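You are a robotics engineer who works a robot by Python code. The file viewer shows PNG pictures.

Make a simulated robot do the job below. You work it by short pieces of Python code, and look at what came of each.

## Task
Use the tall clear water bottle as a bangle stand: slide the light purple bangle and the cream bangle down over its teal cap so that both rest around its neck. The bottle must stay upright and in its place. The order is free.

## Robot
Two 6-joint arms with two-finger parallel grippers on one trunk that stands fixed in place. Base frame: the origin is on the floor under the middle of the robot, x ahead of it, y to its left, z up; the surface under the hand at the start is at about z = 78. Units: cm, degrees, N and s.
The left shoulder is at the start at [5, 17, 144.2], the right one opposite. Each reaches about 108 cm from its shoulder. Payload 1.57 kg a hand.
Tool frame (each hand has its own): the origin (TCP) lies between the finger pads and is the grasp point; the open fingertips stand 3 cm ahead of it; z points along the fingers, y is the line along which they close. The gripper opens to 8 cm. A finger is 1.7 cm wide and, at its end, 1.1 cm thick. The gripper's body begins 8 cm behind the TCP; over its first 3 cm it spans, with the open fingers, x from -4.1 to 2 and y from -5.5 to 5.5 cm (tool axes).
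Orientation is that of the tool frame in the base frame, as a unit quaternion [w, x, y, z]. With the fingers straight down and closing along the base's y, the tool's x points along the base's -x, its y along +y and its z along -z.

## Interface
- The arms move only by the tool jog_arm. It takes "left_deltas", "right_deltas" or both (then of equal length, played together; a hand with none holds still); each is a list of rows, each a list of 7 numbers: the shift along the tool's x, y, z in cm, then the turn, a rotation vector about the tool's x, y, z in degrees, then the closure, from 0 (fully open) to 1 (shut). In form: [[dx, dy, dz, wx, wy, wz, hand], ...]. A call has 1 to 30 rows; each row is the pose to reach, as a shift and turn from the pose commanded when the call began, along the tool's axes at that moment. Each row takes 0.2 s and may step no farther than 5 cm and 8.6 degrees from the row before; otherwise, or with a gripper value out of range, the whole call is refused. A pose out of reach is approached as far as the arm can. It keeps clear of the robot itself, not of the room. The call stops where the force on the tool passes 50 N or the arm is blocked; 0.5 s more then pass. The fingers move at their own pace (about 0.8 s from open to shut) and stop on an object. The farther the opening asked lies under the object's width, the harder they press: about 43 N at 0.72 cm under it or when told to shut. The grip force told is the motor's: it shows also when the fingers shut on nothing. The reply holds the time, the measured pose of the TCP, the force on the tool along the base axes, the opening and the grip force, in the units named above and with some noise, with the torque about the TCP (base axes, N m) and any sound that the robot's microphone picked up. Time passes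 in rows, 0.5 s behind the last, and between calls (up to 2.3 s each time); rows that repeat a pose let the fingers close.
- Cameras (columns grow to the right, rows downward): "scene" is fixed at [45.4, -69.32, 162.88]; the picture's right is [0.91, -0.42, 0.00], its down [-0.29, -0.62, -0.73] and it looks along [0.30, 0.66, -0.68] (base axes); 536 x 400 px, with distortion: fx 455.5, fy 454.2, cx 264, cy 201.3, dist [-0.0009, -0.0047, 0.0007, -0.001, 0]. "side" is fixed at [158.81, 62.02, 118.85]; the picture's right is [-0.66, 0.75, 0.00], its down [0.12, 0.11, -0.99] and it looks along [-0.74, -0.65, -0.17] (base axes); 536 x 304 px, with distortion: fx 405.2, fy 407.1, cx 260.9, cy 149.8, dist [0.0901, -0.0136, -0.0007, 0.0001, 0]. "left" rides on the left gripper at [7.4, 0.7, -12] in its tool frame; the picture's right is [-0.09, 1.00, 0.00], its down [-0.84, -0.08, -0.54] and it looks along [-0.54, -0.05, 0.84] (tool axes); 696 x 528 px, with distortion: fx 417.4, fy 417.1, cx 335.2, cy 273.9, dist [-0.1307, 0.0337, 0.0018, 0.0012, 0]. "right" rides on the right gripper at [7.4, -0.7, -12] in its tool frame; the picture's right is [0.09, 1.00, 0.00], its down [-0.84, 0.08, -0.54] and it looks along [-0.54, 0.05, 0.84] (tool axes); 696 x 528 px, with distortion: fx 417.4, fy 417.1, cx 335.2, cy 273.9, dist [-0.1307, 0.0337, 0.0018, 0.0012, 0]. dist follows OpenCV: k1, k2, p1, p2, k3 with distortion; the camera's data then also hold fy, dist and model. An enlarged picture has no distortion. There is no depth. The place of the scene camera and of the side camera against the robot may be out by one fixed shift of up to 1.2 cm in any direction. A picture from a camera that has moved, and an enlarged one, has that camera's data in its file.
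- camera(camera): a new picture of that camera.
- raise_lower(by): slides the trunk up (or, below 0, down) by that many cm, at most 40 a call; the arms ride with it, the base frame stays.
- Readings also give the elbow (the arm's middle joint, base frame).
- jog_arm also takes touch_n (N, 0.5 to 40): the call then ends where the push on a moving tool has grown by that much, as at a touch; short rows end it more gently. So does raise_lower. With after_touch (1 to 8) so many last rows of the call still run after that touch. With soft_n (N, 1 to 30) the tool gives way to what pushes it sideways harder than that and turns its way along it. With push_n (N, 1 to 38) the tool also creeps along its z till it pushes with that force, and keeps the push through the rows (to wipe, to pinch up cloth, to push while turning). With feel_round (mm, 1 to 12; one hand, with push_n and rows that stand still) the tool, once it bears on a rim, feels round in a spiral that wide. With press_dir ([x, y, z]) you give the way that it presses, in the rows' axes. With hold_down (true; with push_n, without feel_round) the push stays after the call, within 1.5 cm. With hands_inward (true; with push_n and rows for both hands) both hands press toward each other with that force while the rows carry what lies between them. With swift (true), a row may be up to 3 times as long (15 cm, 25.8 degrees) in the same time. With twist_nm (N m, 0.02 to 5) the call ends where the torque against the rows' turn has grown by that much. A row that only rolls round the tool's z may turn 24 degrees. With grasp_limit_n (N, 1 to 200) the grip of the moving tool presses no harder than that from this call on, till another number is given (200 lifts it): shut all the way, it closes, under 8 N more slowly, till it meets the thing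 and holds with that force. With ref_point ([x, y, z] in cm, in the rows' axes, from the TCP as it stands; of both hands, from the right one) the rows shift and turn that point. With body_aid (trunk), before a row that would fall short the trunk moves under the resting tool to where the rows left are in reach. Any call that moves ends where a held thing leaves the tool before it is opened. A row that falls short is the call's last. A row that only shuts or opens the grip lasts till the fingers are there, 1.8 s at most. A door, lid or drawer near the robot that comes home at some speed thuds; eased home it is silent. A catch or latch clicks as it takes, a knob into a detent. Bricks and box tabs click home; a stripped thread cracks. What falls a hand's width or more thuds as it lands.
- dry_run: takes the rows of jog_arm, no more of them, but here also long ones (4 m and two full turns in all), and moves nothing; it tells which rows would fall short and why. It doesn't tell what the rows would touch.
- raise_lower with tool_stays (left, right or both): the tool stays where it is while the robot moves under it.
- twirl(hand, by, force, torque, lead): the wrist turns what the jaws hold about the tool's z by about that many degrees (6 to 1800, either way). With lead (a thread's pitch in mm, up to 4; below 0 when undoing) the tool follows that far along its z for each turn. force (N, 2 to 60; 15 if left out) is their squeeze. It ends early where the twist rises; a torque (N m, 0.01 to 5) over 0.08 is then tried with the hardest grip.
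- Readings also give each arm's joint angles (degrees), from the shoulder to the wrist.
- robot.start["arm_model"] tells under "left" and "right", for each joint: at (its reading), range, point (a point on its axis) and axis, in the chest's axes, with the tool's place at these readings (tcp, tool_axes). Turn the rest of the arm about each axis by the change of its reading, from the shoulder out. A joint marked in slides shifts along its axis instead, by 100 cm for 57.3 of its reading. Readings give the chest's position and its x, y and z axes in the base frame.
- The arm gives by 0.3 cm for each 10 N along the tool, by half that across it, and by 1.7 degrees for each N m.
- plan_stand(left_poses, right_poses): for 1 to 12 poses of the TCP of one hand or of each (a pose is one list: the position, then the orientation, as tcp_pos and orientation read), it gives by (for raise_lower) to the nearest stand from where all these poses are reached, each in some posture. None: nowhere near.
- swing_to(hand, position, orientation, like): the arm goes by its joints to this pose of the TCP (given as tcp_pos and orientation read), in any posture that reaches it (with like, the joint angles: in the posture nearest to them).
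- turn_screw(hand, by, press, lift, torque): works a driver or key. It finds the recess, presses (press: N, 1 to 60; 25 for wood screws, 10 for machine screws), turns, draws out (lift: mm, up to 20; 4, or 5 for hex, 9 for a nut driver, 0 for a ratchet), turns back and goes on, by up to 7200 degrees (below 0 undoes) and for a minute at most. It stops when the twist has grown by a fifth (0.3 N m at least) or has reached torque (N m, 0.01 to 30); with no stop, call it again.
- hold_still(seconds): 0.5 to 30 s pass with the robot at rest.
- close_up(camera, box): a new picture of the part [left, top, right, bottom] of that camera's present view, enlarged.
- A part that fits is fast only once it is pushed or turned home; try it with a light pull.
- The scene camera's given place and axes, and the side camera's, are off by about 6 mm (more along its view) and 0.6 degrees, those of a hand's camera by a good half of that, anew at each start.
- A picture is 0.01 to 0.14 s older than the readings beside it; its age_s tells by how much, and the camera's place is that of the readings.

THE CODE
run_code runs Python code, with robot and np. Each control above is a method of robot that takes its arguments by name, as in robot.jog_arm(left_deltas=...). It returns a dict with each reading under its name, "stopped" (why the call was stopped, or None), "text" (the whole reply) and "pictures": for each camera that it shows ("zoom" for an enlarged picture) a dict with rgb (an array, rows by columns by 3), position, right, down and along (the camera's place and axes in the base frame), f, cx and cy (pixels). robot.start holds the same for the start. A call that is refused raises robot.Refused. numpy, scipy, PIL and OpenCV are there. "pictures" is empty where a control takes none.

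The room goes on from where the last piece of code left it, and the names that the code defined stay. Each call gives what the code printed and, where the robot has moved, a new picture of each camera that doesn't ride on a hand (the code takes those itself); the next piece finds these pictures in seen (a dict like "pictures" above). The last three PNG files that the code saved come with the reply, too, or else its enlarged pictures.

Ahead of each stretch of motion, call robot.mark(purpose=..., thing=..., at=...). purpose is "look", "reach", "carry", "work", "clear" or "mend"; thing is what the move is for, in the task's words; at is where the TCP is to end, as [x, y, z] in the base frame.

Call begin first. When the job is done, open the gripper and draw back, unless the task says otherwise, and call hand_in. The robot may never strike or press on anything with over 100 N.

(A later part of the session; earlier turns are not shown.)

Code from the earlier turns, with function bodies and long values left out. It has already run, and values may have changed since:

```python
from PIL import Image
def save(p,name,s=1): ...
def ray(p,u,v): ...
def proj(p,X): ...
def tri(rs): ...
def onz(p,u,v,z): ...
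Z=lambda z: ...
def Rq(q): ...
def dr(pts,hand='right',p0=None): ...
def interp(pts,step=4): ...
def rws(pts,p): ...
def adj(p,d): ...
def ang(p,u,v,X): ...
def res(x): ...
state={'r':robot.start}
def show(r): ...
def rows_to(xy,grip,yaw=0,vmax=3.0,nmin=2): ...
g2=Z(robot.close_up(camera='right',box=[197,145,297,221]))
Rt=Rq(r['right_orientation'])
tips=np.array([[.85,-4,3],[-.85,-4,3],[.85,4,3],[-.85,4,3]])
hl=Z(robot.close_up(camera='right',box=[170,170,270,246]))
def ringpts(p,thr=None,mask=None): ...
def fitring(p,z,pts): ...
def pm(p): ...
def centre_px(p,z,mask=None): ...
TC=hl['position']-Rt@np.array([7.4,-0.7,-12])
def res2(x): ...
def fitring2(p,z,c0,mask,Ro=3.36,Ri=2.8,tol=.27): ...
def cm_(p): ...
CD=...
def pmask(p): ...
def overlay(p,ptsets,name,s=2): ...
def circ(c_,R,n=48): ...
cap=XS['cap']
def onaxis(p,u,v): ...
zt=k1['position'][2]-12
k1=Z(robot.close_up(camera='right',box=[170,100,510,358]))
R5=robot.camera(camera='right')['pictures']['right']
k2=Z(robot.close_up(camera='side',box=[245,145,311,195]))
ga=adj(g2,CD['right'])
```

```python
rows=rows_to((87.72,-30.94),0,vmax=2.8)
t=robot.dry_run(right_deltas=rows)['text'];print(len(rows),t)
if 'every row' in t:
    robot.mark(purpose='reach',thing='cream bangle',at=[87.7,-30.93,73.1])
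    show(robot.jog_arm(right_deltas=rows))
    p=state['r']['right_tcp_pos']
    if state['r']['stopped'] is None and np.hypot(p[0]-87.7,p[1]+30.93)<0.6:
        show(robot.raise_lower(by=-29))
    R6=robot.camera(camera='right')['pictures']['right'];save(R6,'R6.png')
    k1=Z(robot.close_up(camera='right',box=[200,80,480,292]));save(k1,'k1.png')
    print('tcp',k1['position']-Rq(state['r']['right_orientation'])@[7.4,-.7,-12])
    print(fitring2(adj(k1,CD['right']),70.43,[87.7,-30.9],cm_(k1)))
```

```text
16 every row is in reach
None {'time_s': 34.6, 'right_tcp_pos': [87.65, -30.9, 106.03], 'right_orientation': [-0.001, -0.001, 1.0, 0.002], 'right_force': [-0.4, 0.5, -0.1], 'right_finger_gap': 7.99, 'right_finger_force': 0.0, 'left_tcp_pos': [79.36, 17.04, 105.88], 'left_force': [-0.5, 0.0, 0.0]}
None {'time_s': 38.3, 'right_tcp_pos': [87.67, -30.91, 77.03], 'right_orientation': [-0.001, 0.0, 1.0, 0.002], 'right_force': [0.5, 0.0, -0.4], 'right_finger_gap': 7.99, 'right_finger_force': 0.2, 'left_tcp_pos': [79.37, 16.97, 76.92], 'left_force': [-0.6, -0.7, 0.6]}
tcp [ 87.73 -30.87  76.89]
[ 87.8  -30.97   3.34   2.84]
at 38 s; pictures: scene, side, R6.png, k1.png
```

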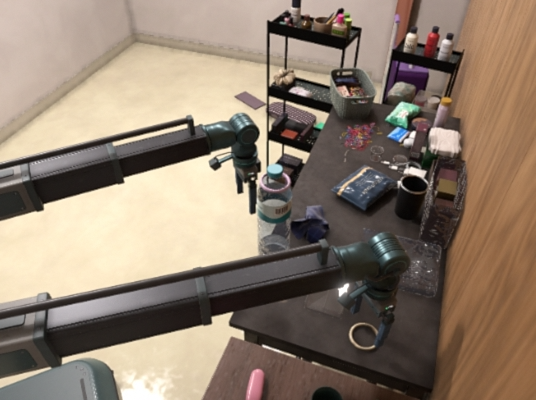

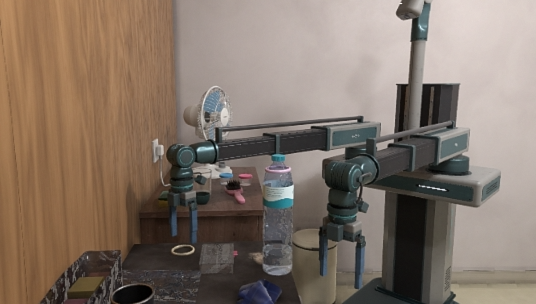

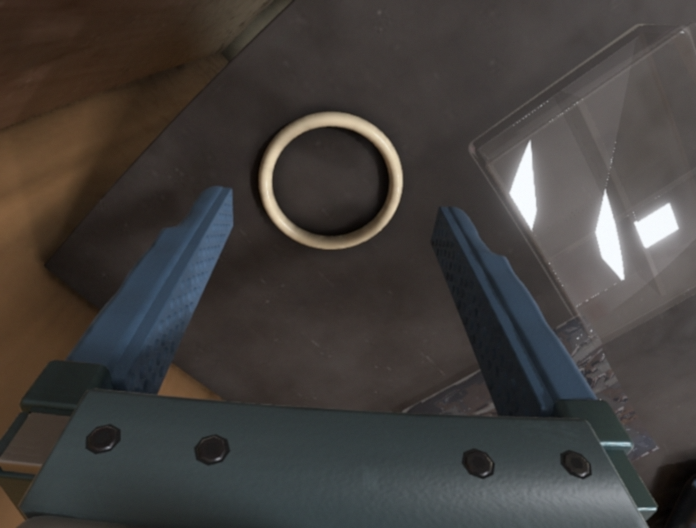

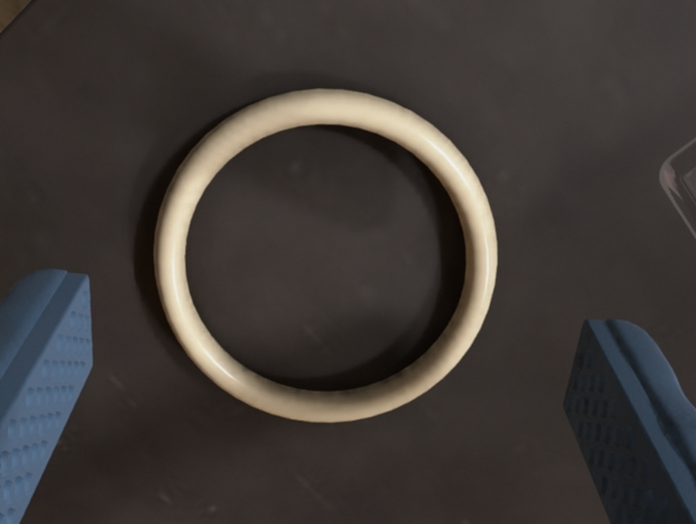

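```python
show(robot.raise_lower(by=-3.95,touch_n=3))
if state['r']['stopped'] is None:
    show(robot.jog_arm(right_deltas=[[0,0,0,0,0,0,1]],grasp_limit_n=12))
k1=Z(robot.close_up(camera='right',box=[200,110,480,322]));save(k1,'k1.png');print(k1['position'])
k2=Z(robot.close_up(camera='side',box=[150,225,220,265]));save(k2,'k2.png')
```

```text
None {'time_s': 41.3, 'right_tcp_pos': [87.58, -30.92, 73.12], 'right_orientation': [-0.001, 0.0, 1.0, 0.002], 'right_force': [0.7, 0.3, -0.8], 'right_finger_gap': 7.99, 'right_finger_force': 0.1, 'left_tcp_pos': [79.32, 16.9, 73.16], 'left_force': [0.6, -0.9, 0.1]}
None {'time_s': 42.9, 'right_tcp_pos': [87.57, -30.94, 73.12], 'right_orientation': [-0.001, 0.0, 1.0, 0.001], 'right_force': [0.3, -0.2, 5.5], 'right_finger_gap': 6.61, 'right_finger_force': 12.3, 'left_tcp_pos': [79.35, 16.93, 72.96], 'left_force': [1.1, -0.1, -0.2]}
[ 80.18 -31.56  85.11]
at 43 s; pictures: scene, side, k1.png, k2.png
```

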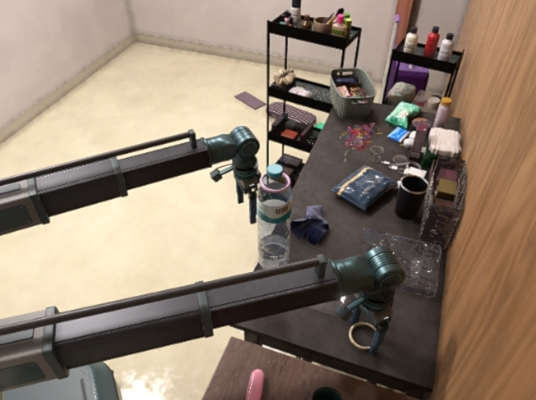

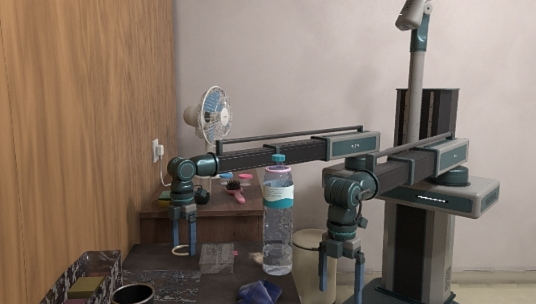

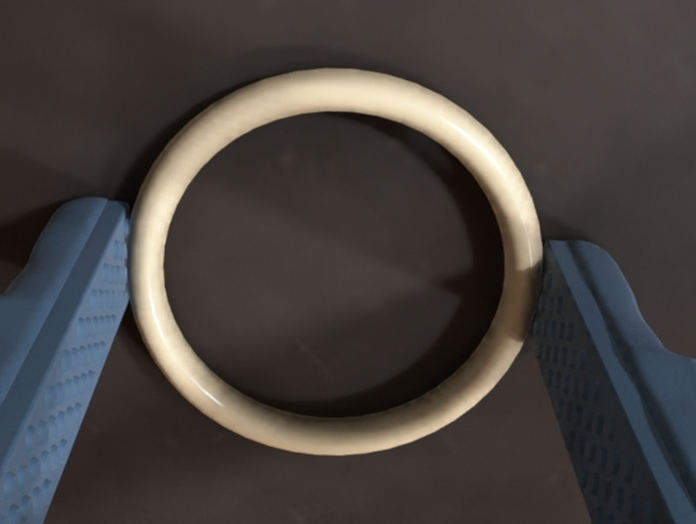

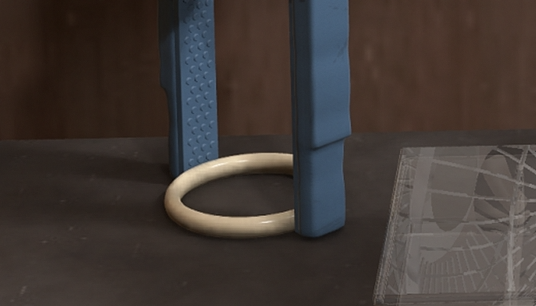

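```python
robot.mark(purpose='carry',thing='cream bangle',at=[78.5,-2.47,101.2])
show(robot.raise_lower(by=33.15))
kk=Z(robot.close_up(camera='right',box=[200,110,480,322]))
tc=kk['position']-Rq(state['r']['right_orientation'])@[7.4,-.7,-12]
f=fitring2(adj(kk,CD['right']),tc[2]-2.65,tc[:2],cm_(kk));print(tc,f)
if 6.4<state['r']['right_finger_gap']<7 and np.linalg.norm(f[:2]-tc[:2])<0.4 and abs(f[2]-3.37)<.12 and abs(f[3]-2.82)<.15:
    state['r']=dict(state['r'],right_tcp_pos=[87.66,-30.92,106.2])
    rows=rows_to((78.5,-2.47),1,vmax=2.6)
    t=robot.dry_run(right_deltas=rows)['text'];print(len(rows),t)
    if 'every row' in t: show(robot.jog_arm(right_deltas=rows))
k1=Z(robot.close_up(camera='right',box=[200,110,480,322]));print(k1['position'])
overlay(adj(k1,CD['right']),[circ(cap,1.7),circ([cap[0],cap[1],k1['position'][2]-14.65],3.09)],'o1.png',1)
k2=Z(robot.close_up(camera='side',box=[225,125,325,190]));save(k2,'k2.png')
```

```text
the held thing left the tool; the commanded pose is now the measured one {'time_s': 44.8, 'right_tcp_pos': [87.77, -30.9, 81.97], 'right_orientation': [-0.001, 0.0, 1.0, 0.001], 'right_force': [0.9, 0.0, -1.0], 'right_finger_gap': 6.04, 'right_finger_force': 0.0, 'left_tcp_pos': [79.51, 17.02, 82.0], 'left_force': [0.3, -0.5, -0.4]}
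[ 87.74 -30.9   82.05] [ 85.19 -31.19   2.09   1.76]
[ 80.15 -31.61  94.22]
at 46 s; pictures: scene, side, o1.png, k2.png
```

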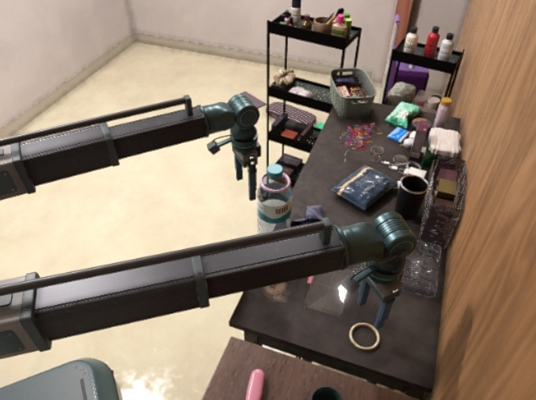

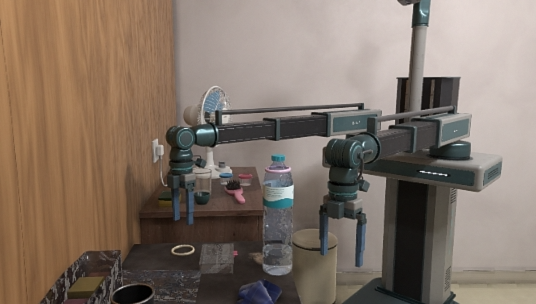

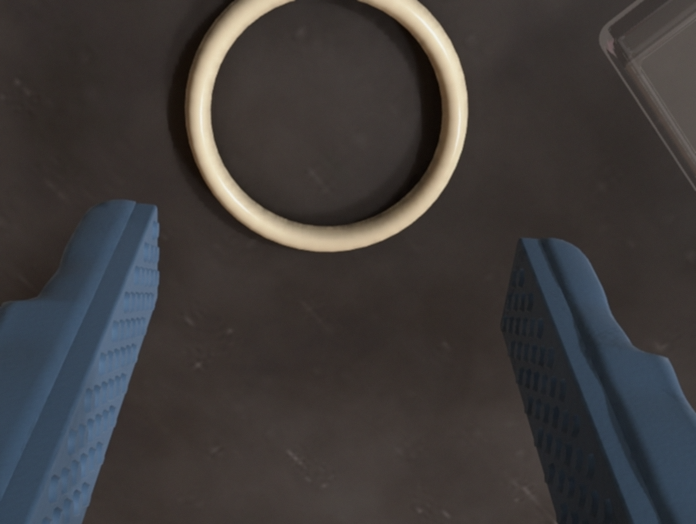

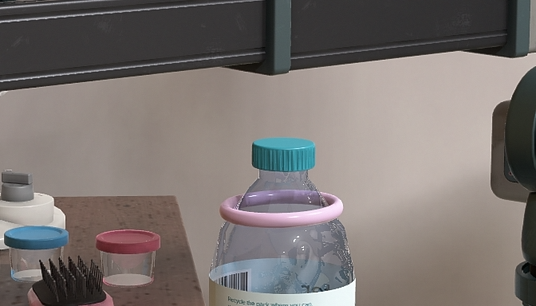

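```python
h2=Z(robot.close_up(camera='right',box=[244,84,424,220]));save(h2,'h2.png')
print('tcp',h2['position']-Rq(state['r']['right_orientation'])@[7.4,-.7,-12])
print(fitring2(adj(h2,CD['right']),70.43,[87.7,-30.9],cm_(h2)))
print(state['r']['text'])
k2=Z(robot.close_up(camera='side',box=[150,215,220,262]))
f=fitring2(adj(h2,CD['right']),70.43,[87.7,-30.9],cm_(h2))
T=np.array([87.7,-30.9,82.08])
overlay(adj(k2,CD['side']),[circ([f[0],f[1],70.43],3.09),T+(tips*[1,6.04/8,1])@Rt.T],'o1.png',2)
```

```text
tcp [ 87.56 -30.75  82.18]
[ 87.78 -30.91   3.36   2.83]
time_s: 44.8
left_tcp_pos: [79.51, 17.02, 82.0]
left_orientation: [-0.002, 0.001, 1.0, 0.001]
left_force: [0.3, -0.5, -0.4]
left_ft_torque: [-0.01, -0.01, -0.02]
left_finger_gap: 8.01
left_finger_force: 0.1
left_joint angles: [0.0, 0.0, 8.9, 10.7, 0.0, -90.0, 0.0]
left_elbow: [69.46, 16.95, 104.03]
right_tcp_pos: [87.77, -30.9, 81.97]
right_orientation: [-0.001, 0.0, 1.0, 0.001]
right_force: [0.9, 0.0, -1.0]
right_ft_torque: [-0.01, 0.02, -0.02]
right_finger_gap: 6.04
right_finger_force: 0.0
right_joint angles: [9.6, 0.0, 12.8, 12.2, 0.1, -89.9, -9.6]
right_elbow: [77.9, -29.12, 104.21]
trunk travel left (down, up): [-54.9, 42.1]
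chest position: [0.24, -0.06, 104.16]
chest axes: [[1.0, 0.0, -0.0027], [0.0, 1.0, 0.0003], [0.0027, -0.0003, 1.0]]
stopped: the held thing left the tool; the commanded pose is now the measured one
at 48 s; pictures: h2.png, o1.png
```

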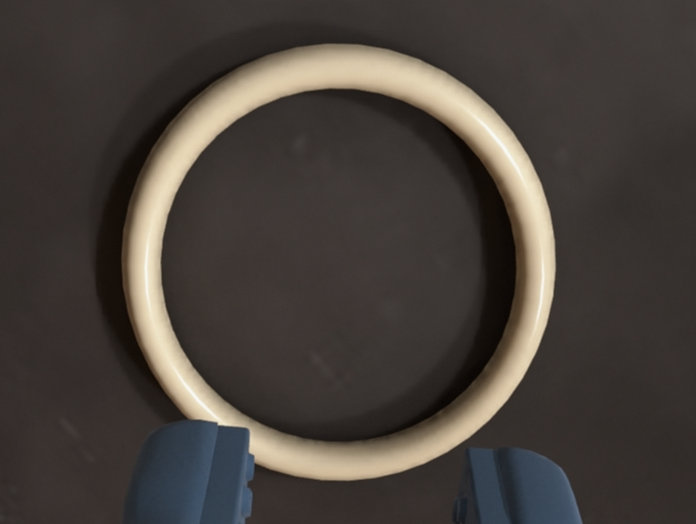

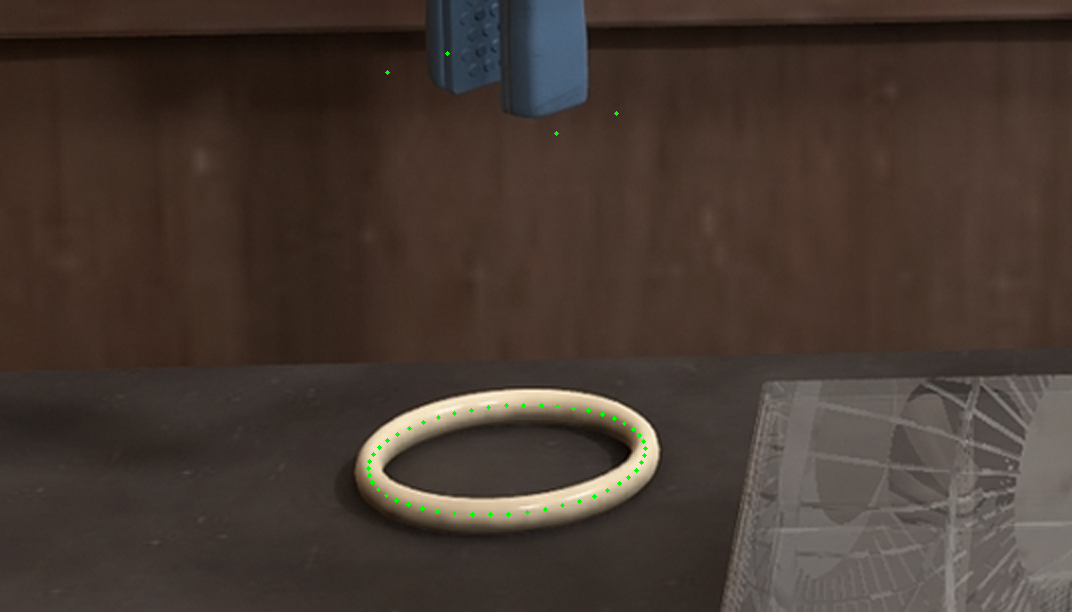

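```python
robot.mark(purpose='mend',thing='cream bangle',at=[87.75,-30.9,72.85])
show(robot.jog_arm(right_deltas=[[-0.05,0,0,0,0,0,0]]))
print(state['r']['chest position'])
if state['r']['right_finger_gap']>7.8:
    show(robot.raise_lower(by=-9.35,touch_n=3));print(state['r']['chest position'])
k1=Z(robot.close_up(camera='right',box=[200,110,480,322]));save(k1,'k1.png');print(k1['position'])
print(fitring2(adj(k1,CD['right']),70.43,[87.7,-30.9],cm_(k1)))
k2=Z(robot.close_up(camera='side',box=[150,225,220,265]));save(k2,'k2.png',2)
```

```text
None {'time_s': 49.2, 'right_tcp_pos': [87.67, -30.94, 82.11], 'right_orientation': [0.003, 0.0, 1.0, -0.002], 'right_force': [0.3, -0.9, -0.7], 'right_finger_gap': 7.95, 'right_finger_force': 0.0, 'left_tcp_pos': [79.28, 17.02, 82.23], 'left_force': [0.4, 0.5, 0.2]}
[0.22, -0.02, 104.26]
the force on the tool changed by as much as was asked; the commanded pose is now the measured one {'time_s': 55.6, 'right_tcp_pos': [87.66, -30.88, 72.96], 'right_orientation': [0.001, 0.0, 1.0, 0.0], 'right_force': [0.7, -2.6, 3.5], 'right_finger_gap': 7.94, 'right_finger_force': 0.0, 'left_tcp_pos': [79.4, 16.98, 73.03], 'left_force': [0.3, 0.1, -0.1]}
[0.06, 0.06, 95.13]
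[ 80.23 -31.67  85.1 ]
[ 87.82 -31.04   3.39   2.87]
at 56 s; pictures: scene, side, k1.png, k2.png
```

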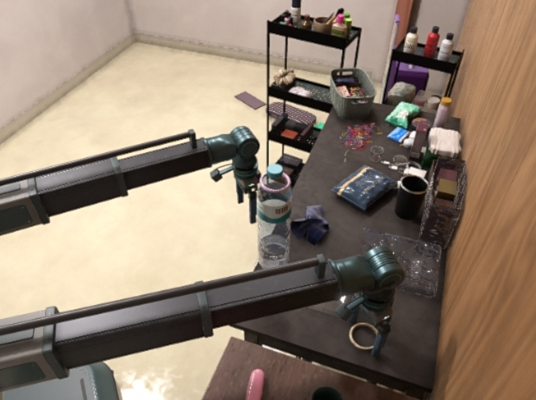

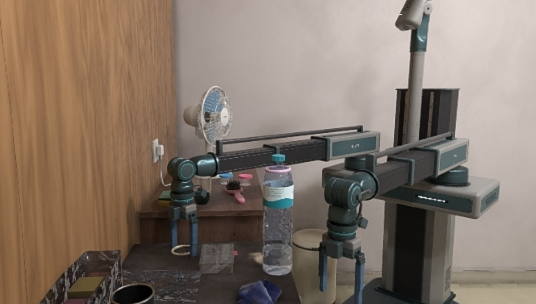

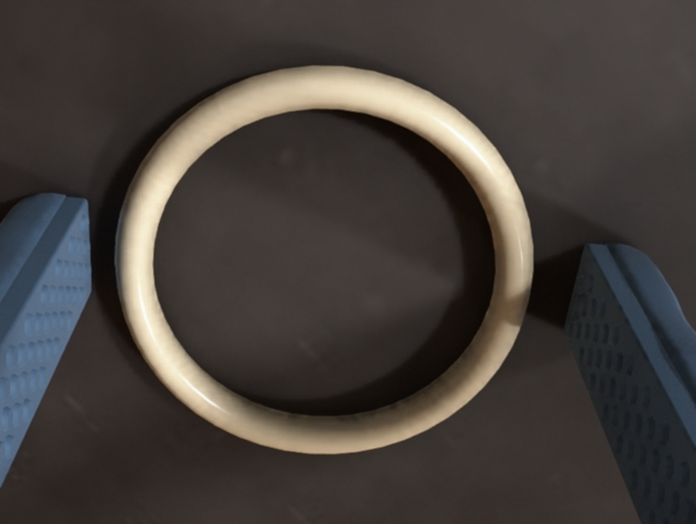

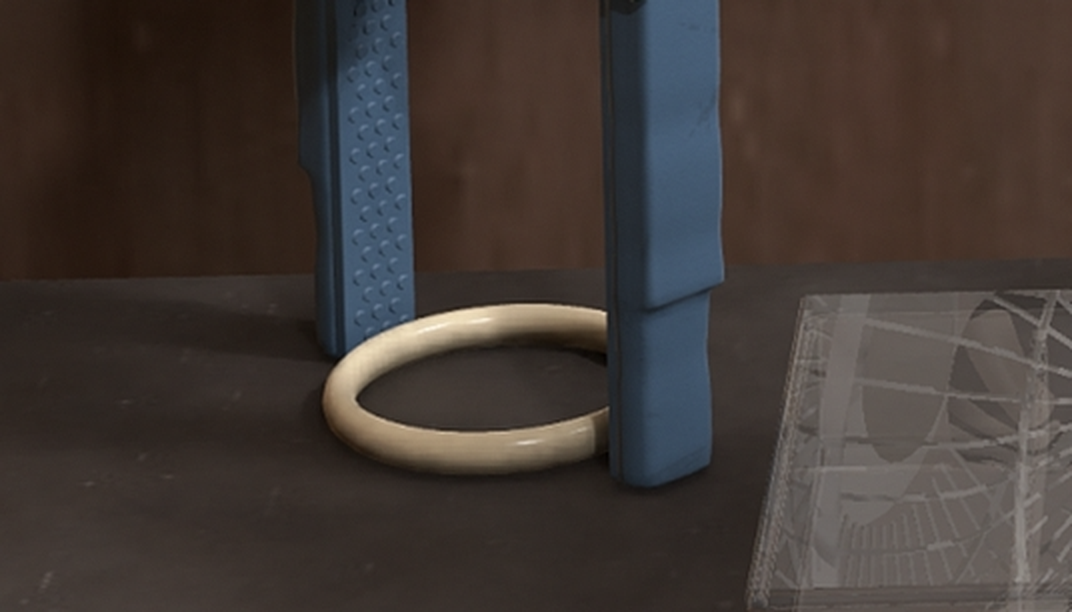

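```python
r=robot.jog_arm(right_deltas=[[0,0,0,0,0,0,1]],grasp_limit_n=16);show(r);print(r['right_ft_torque'],r['chest position'])
k1=Z(robot.close_up(camera='right',box=[200,110,480,322]));save(k1,'k1.png');print(k1['position'])
e1=Z(robot.close_up(camera='right',box=[200,170,310,254]));e2=Z(robot.close_up(camera='right',box=[365,185,475,269]))
Image.fromarray(np.hstack([e1['rgb'],e2['rgb']])).save('e.png')
k2=Z(robot.close_up(camera='side',box=[150,225,220,265]));save(k2,'k2.png',2)
```

```text
None {'time_s': 57.5, 'right_tcp_pos': [87.66, -30.85, 72.96], 'right_orientation': [0.0, 0.0, 1.0, 0.0], 'right_force': [-0.1, 0.6, 2.6], 'right_finger_gap': 6.61, 'right_finger_force': 12.7, 'left_tcp_pos': [79.4, 16.98, 73.02], 'left_force': [-0.4, -0.8, 0.0]}
[-0.05, -0.04, -0.01] [0.06, 0.07, 95.13]
[ 80.23 -31.65  85.1 ]
at 57 s; pictures: scene, side, k1.png, e.png, k2.png
```

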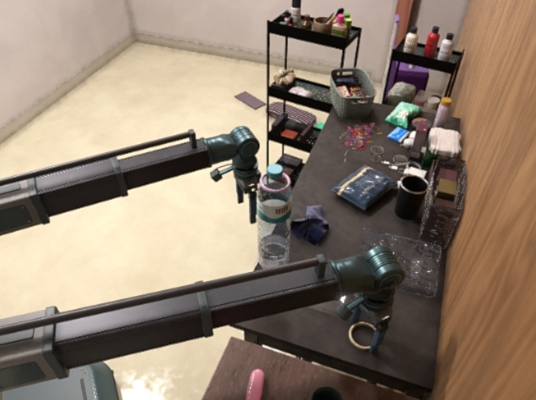

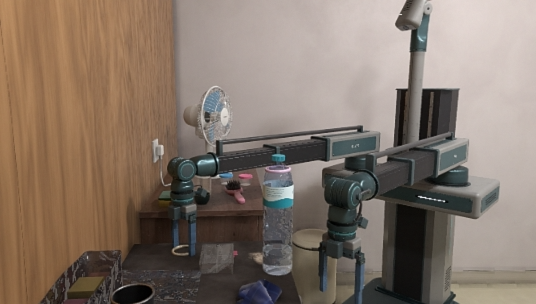

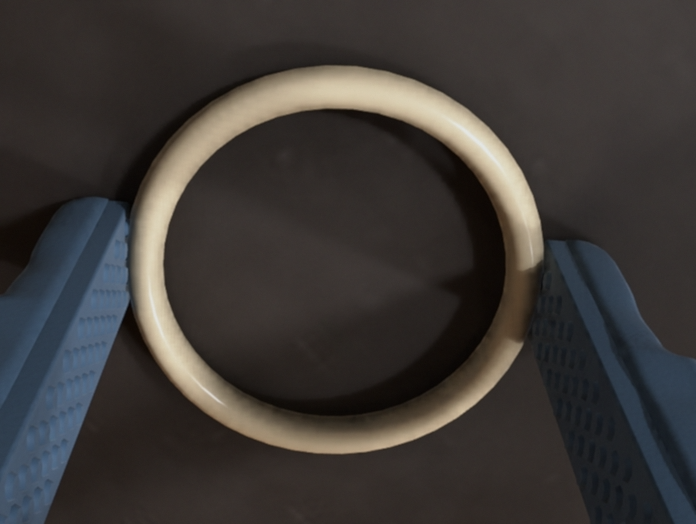

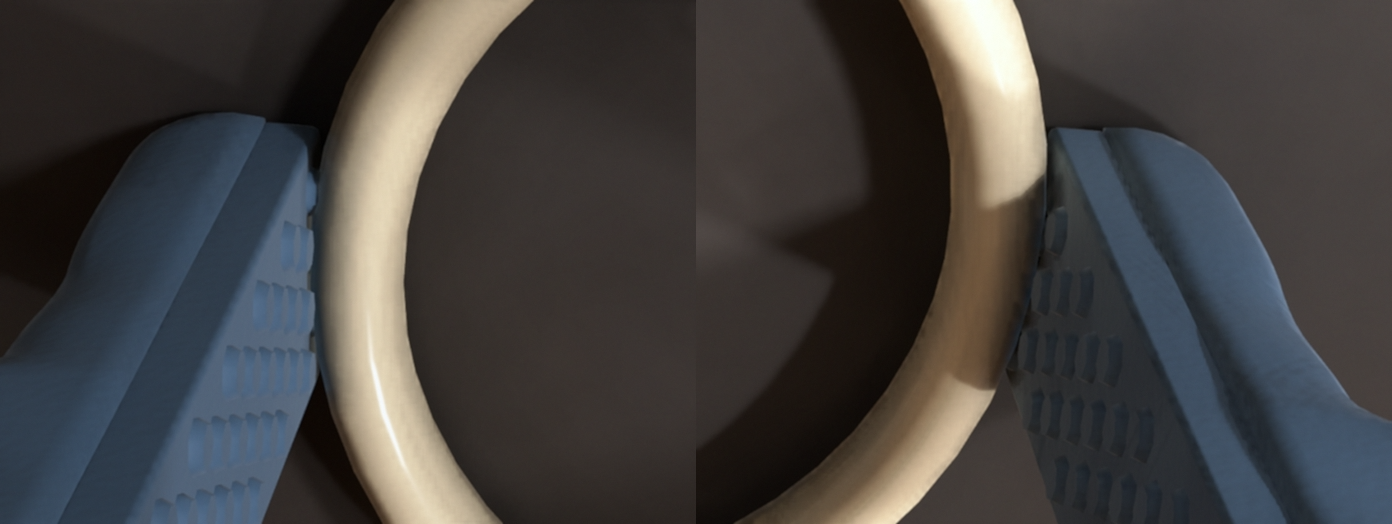

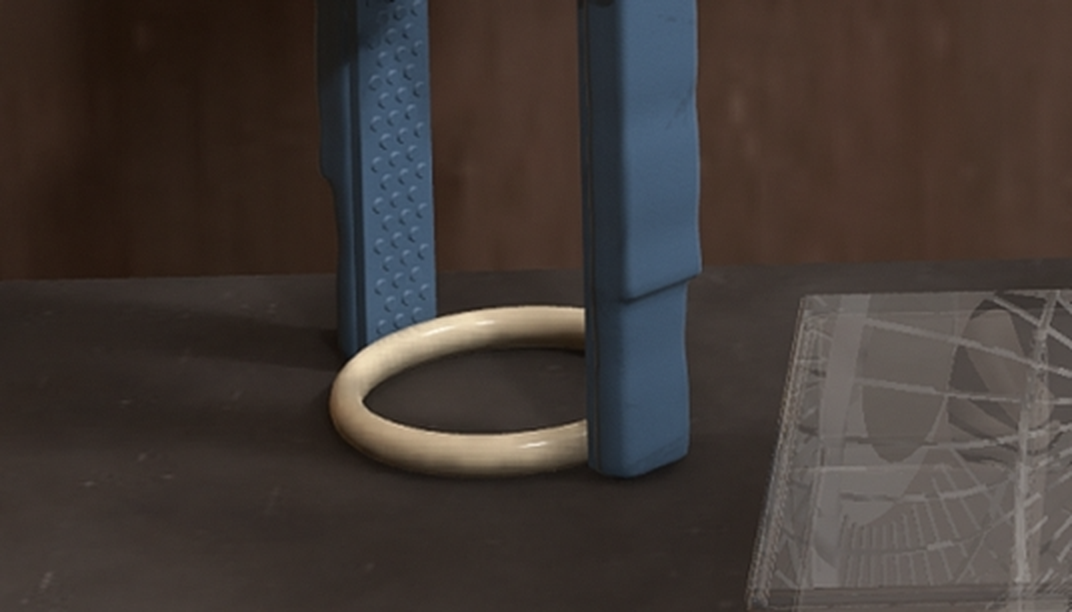

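```python
robot.mark(purpose='carry',thing='cream bangle',at=[78.5,-2.47,101.3])
def inhand(p,maskf):
    # ring in the camera's own frame, free of pose noise
    q=dict(p);q.update({k:hl[k] for k in('position','right','down','along')})
    f=fitring2(adj(q,CD['right']),TC[2]-2.62,TC[:2],maskf(p));return f-[TC[0],TC[1],0,0]
print(inhand(k1,cm_))
r=robot.raise_lower(by=2,touch_n=20);show(r)
k1=Z(robot.close_up(camera='right',box=[200,110,480,322]));save(k1,'k1.png');print(inhand(k1,cm_))
k2=Z(robot.close_up(camera='side',box=[150,222,220,262]));save(k2,'k2.png',2)
```

```text
[0.1  0.07 3.36 2.86]
None {'time_s': 59.2, 'right_tcp_pos': [87.73, -30.95, 75.01], 'right_orientation': [0.0, 0.0, 1.0, 0.0], 'right_force': [0.2, -0.8, 0.4], 'right_finger_gap': 6.61, 'right_finger_force': 12.6, 'left_tcp_pos': [79.37, 17.11, 74.92], 'left_force': [-0.8, 0.0, 0.5]}
[0.08 0.06 3.38 2.84]
at 59 s; pictures: scene, side, k1.png, k2.png
```

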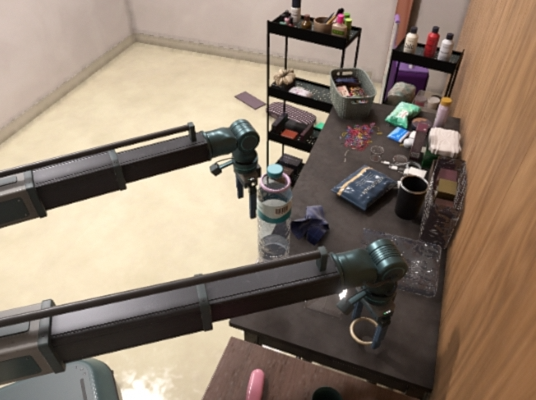

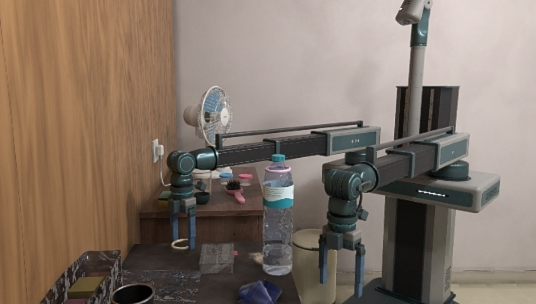

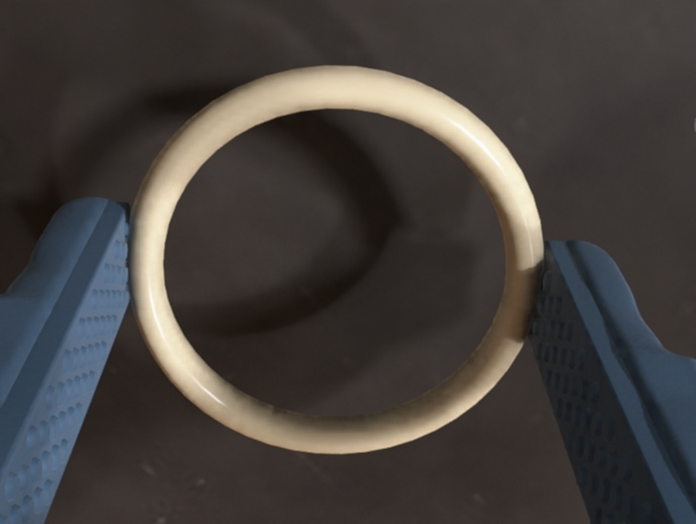

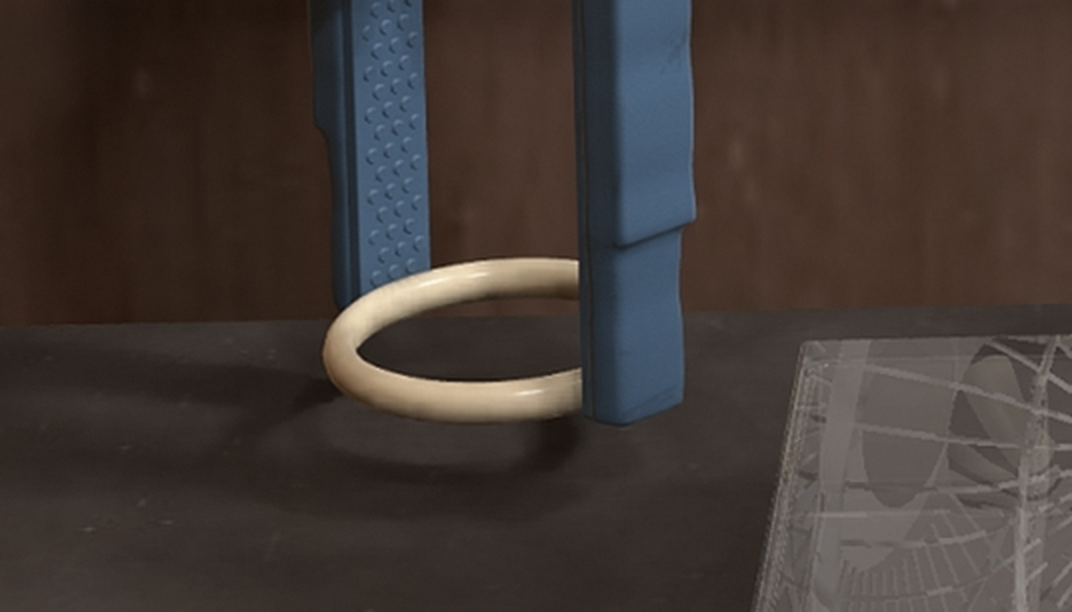

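```python
show(robot.raise_lower(by=31.2))
kk=Z(robot.close_up(camera='right',box=[200,110,480,322]))
f=inhand(kk,cm_);print(f,kk['position'])
if state['r']['stopped'] is None and 6.4<state['r']['right_finger_gap']<7 and np.linalg.norm(f[:2])<0.4 and abs(f[2]-3.37)<.1:
    state['r']=dict(state['r'],right_tcp_pos=[87.7,-30.92,106.2])
    rows=rows_to((78.5,-2.5),1,vmax=2.6)
    t=robot.dry_run(right_deltas=rows)['text'];print(len(rows),t)
    if 'every row' in t: show(robot.jog_arm(right_deltas=rows))
k1=Z(robot.close_up(camera='right',box=[200,110,480,322]));print(k1['position'],inhand(k1,cm_))
overlay(adj(k1,CD['right']),[circ(cap,1.7),circ([cap[0],cap[1],k1['position'][2]-14.6],3.09)],'o1.png',1)
k2=Z(robot.close_up(camera='side',box=[225,125,325,190]));save(k2,'k2.png')
```

```text
None {'time_s': 63.1, 'right_tcp_pos': [87.74, -30.89, 106.19], 'right_orientation': [0.001, 0.0, 1.0, 0.0], 'right_force': [0.1, -1.1, 0.7], 'right_finger_gap': 6.61, 'right_finger_force': 13.0, 'left_tcp_pos': [79.44, 17.07, 106.28], 'left_force': [0.1, -1.0, 0.3]}
[0.05 0.02 3.39 2.78] [ 80.34 -31.55 118.28]
18 every row is in reach
None {'time_s': 67.5, 'right_tcp_pos': [78.33, -2.65, 106.2], 'right_orientation': [0.001, 0.0, 1.0, 0.0], 'right_force': [0.7, 0.1, 0.4], 'right_finger_gap': 6.61, 'right_finger_force': 12.5, 'left_tcp_pos': [79.4, 17.09, 106.25], 'left_force': [1.2, -0.7, 0.0]}
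[ 71.01  -3.24 118.36] [-0.19  0.44  3.8   3.03]
at 68 s; pictures: scene, side, o1.png, k2.png
```

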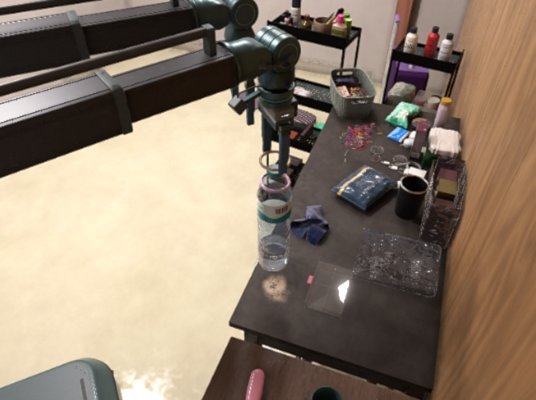

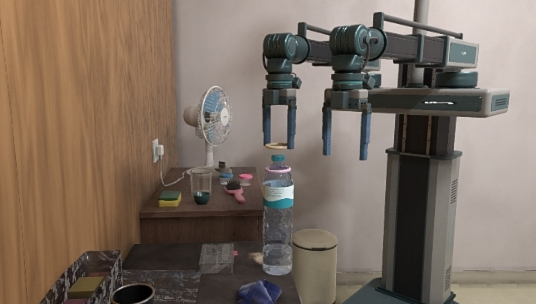

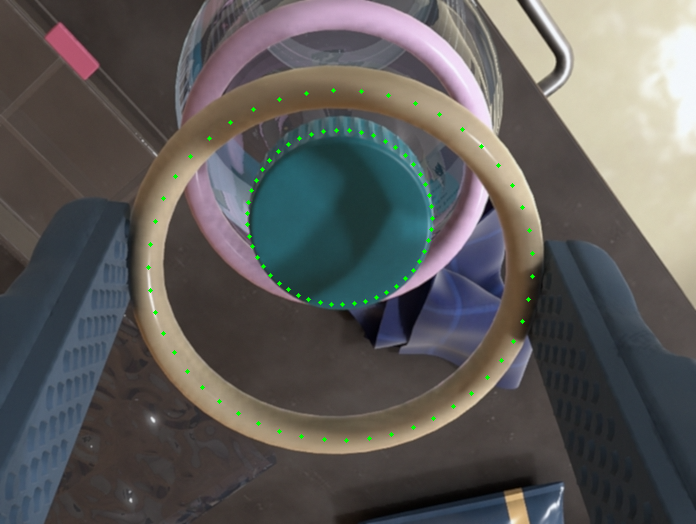

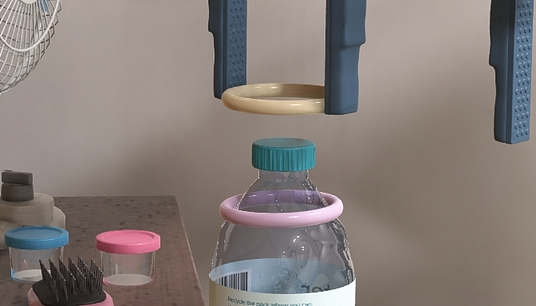

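```python
robot.mark(purpose='carry',thing='cream bangle',at=[78.45,-2.55,101.15])
show(robot.raise_lower(by=-5.1,touch_n=2.5))
k1=Z(robot.close_up(camera='right',box=[170,100,510,358]));print(k1['position']);save(k1,'k1.png')
k2=Z(robot.close_up(camera='side',box=[245,145,311,195]));save(k2,'k2.png',2)
```

```text
None {'time_s': 71.2, 'right_tcp_pos': [78.37, -2.6, 101.03], 'right_orientation': [0.001, 0.0, 1.0, 0.0], 'right_force': [0.0, 0.0, 0.4], 'right_finger_gap': 6.61, 'right_finger_force': 12.5, 'left_tcp_pos': [79.39, 17.02, 101.2], 'left_force': [0.8, 0.7, 0.0]}
[ 71.04  -3.22 113.17]
at 71 s; pictures: scene, side, k1.png, k2.png
```

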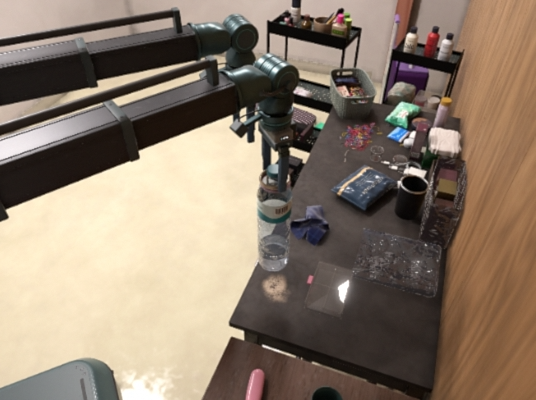

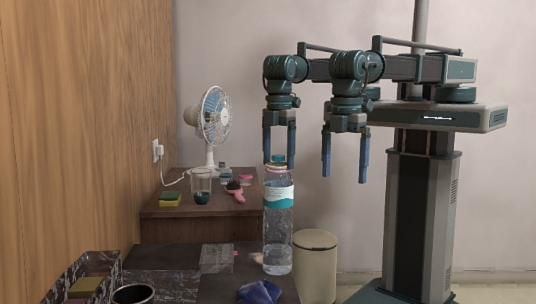

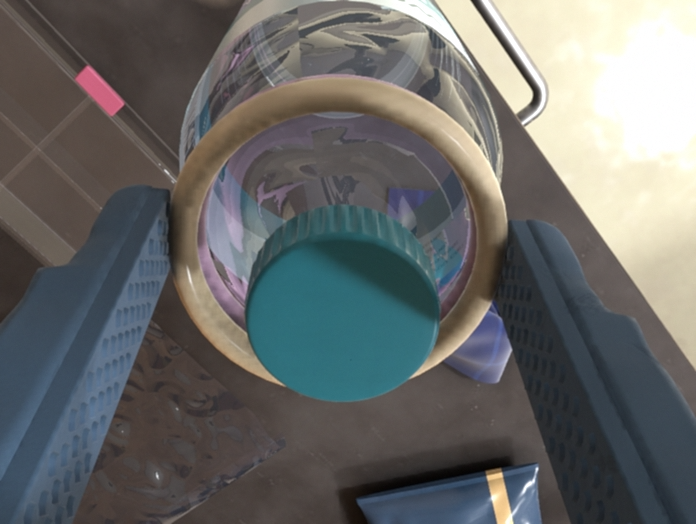

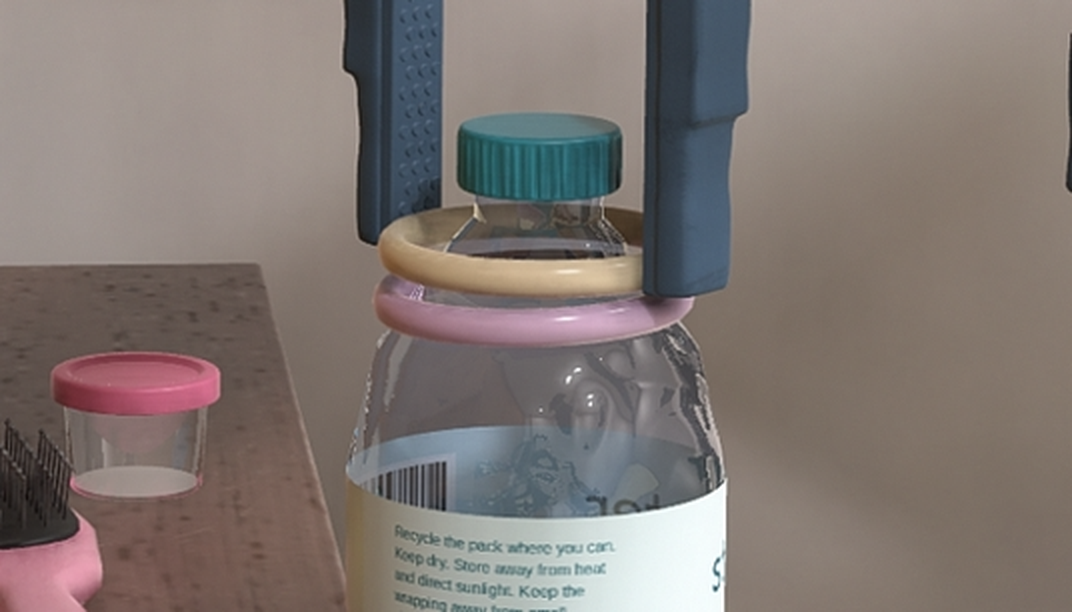

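```python
robot.mark(purpose='clear',thing='cream bangle',at=[78.4,-2.55,116.1])
show(robot.jog_arm(right_deltas=[[0,0,0,0,0,0,0]]))
if state['r']['right_finger_gap']>7.8:
    show(robot.raise_lower(by=15))
R7=robot.camera(camera='right')['pictures']['right'];save(R7,'R7.png')
k2=Z(robot.close_up(camera='side',box=[245,145,311,195]))
overlay(adj(k2,CD['side']),[circ(cap,1.7)],'o2.png',2)
save(Z(robot.close_up(camera='scene',box=[220,155,330,280])),'z5.png')
```

```text
None {'time_s': 72.3, 'right_tcp_pos': [78.34, -2.63, 101.03], 'right_orientation': [0.001, 0.0, 1.0, 0.0], 'right_force': [-0.2, -0.4, -0.5], 'right_finger_gap': 8.02, 'right_finger_force': 0.0, 'left_tcp_pos': [79.39, 17.03, 101.2], 'left_force': [0.4, -0.4, 1.3]}
None {'time_s': 74.6, 'right_tcp_pos': [78.33, -2.57, 116.05], 'right_orientation': [0.001, 0.0, 1.0, -0.001], 'right_force': [-0.5, 0.4, -0.4], 'right_finger_gap': 8.02, 'right_finger_force': 0.0, 'left_tcp_pos': [79.46, 17.13, 116.14], 'left_force': [0.2, 0.3, 0.4]}
at 75 s; pictures: scene, side, R7.png, o2.png, z5.png
```

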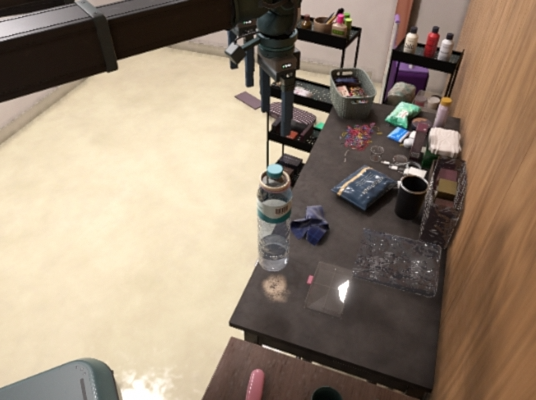

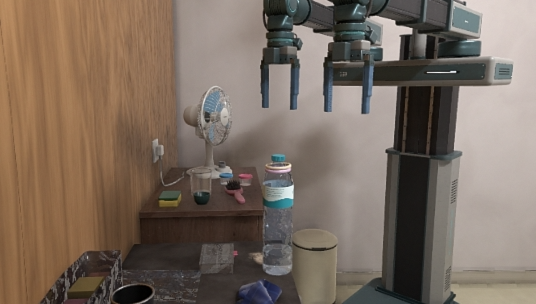

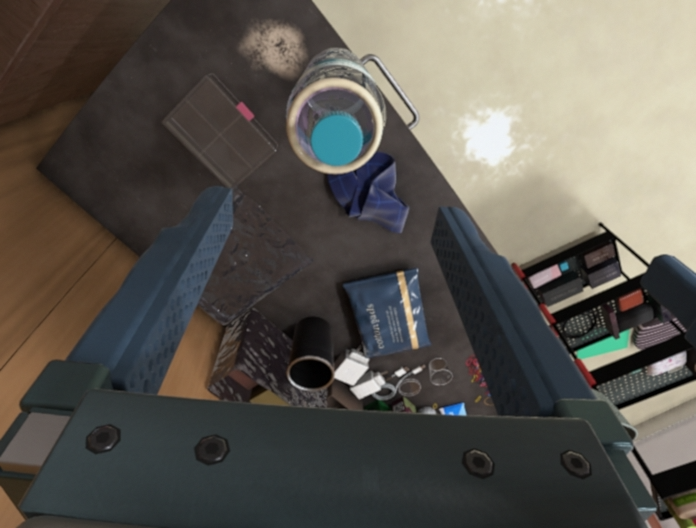

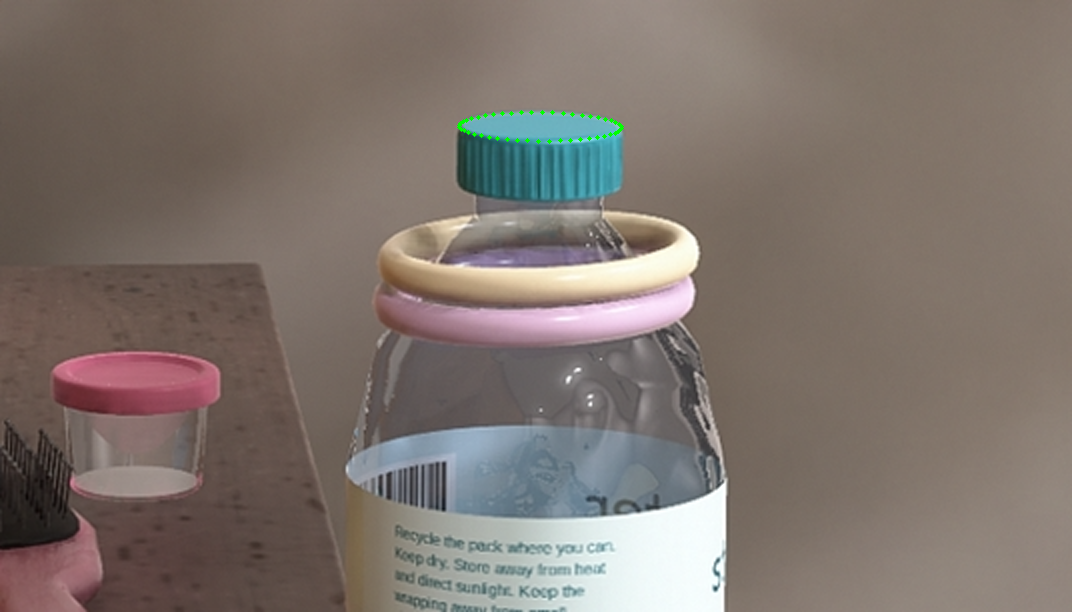

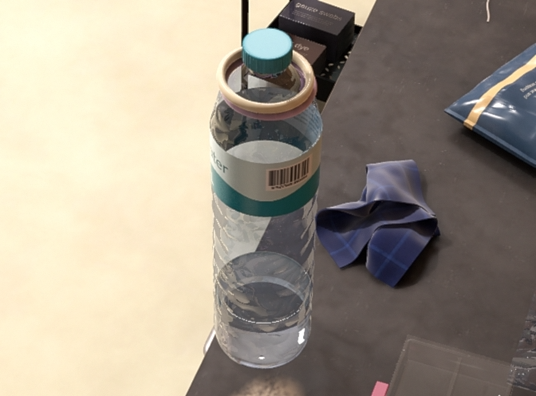

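Request:
hand_in()

```text
Handed in.
```

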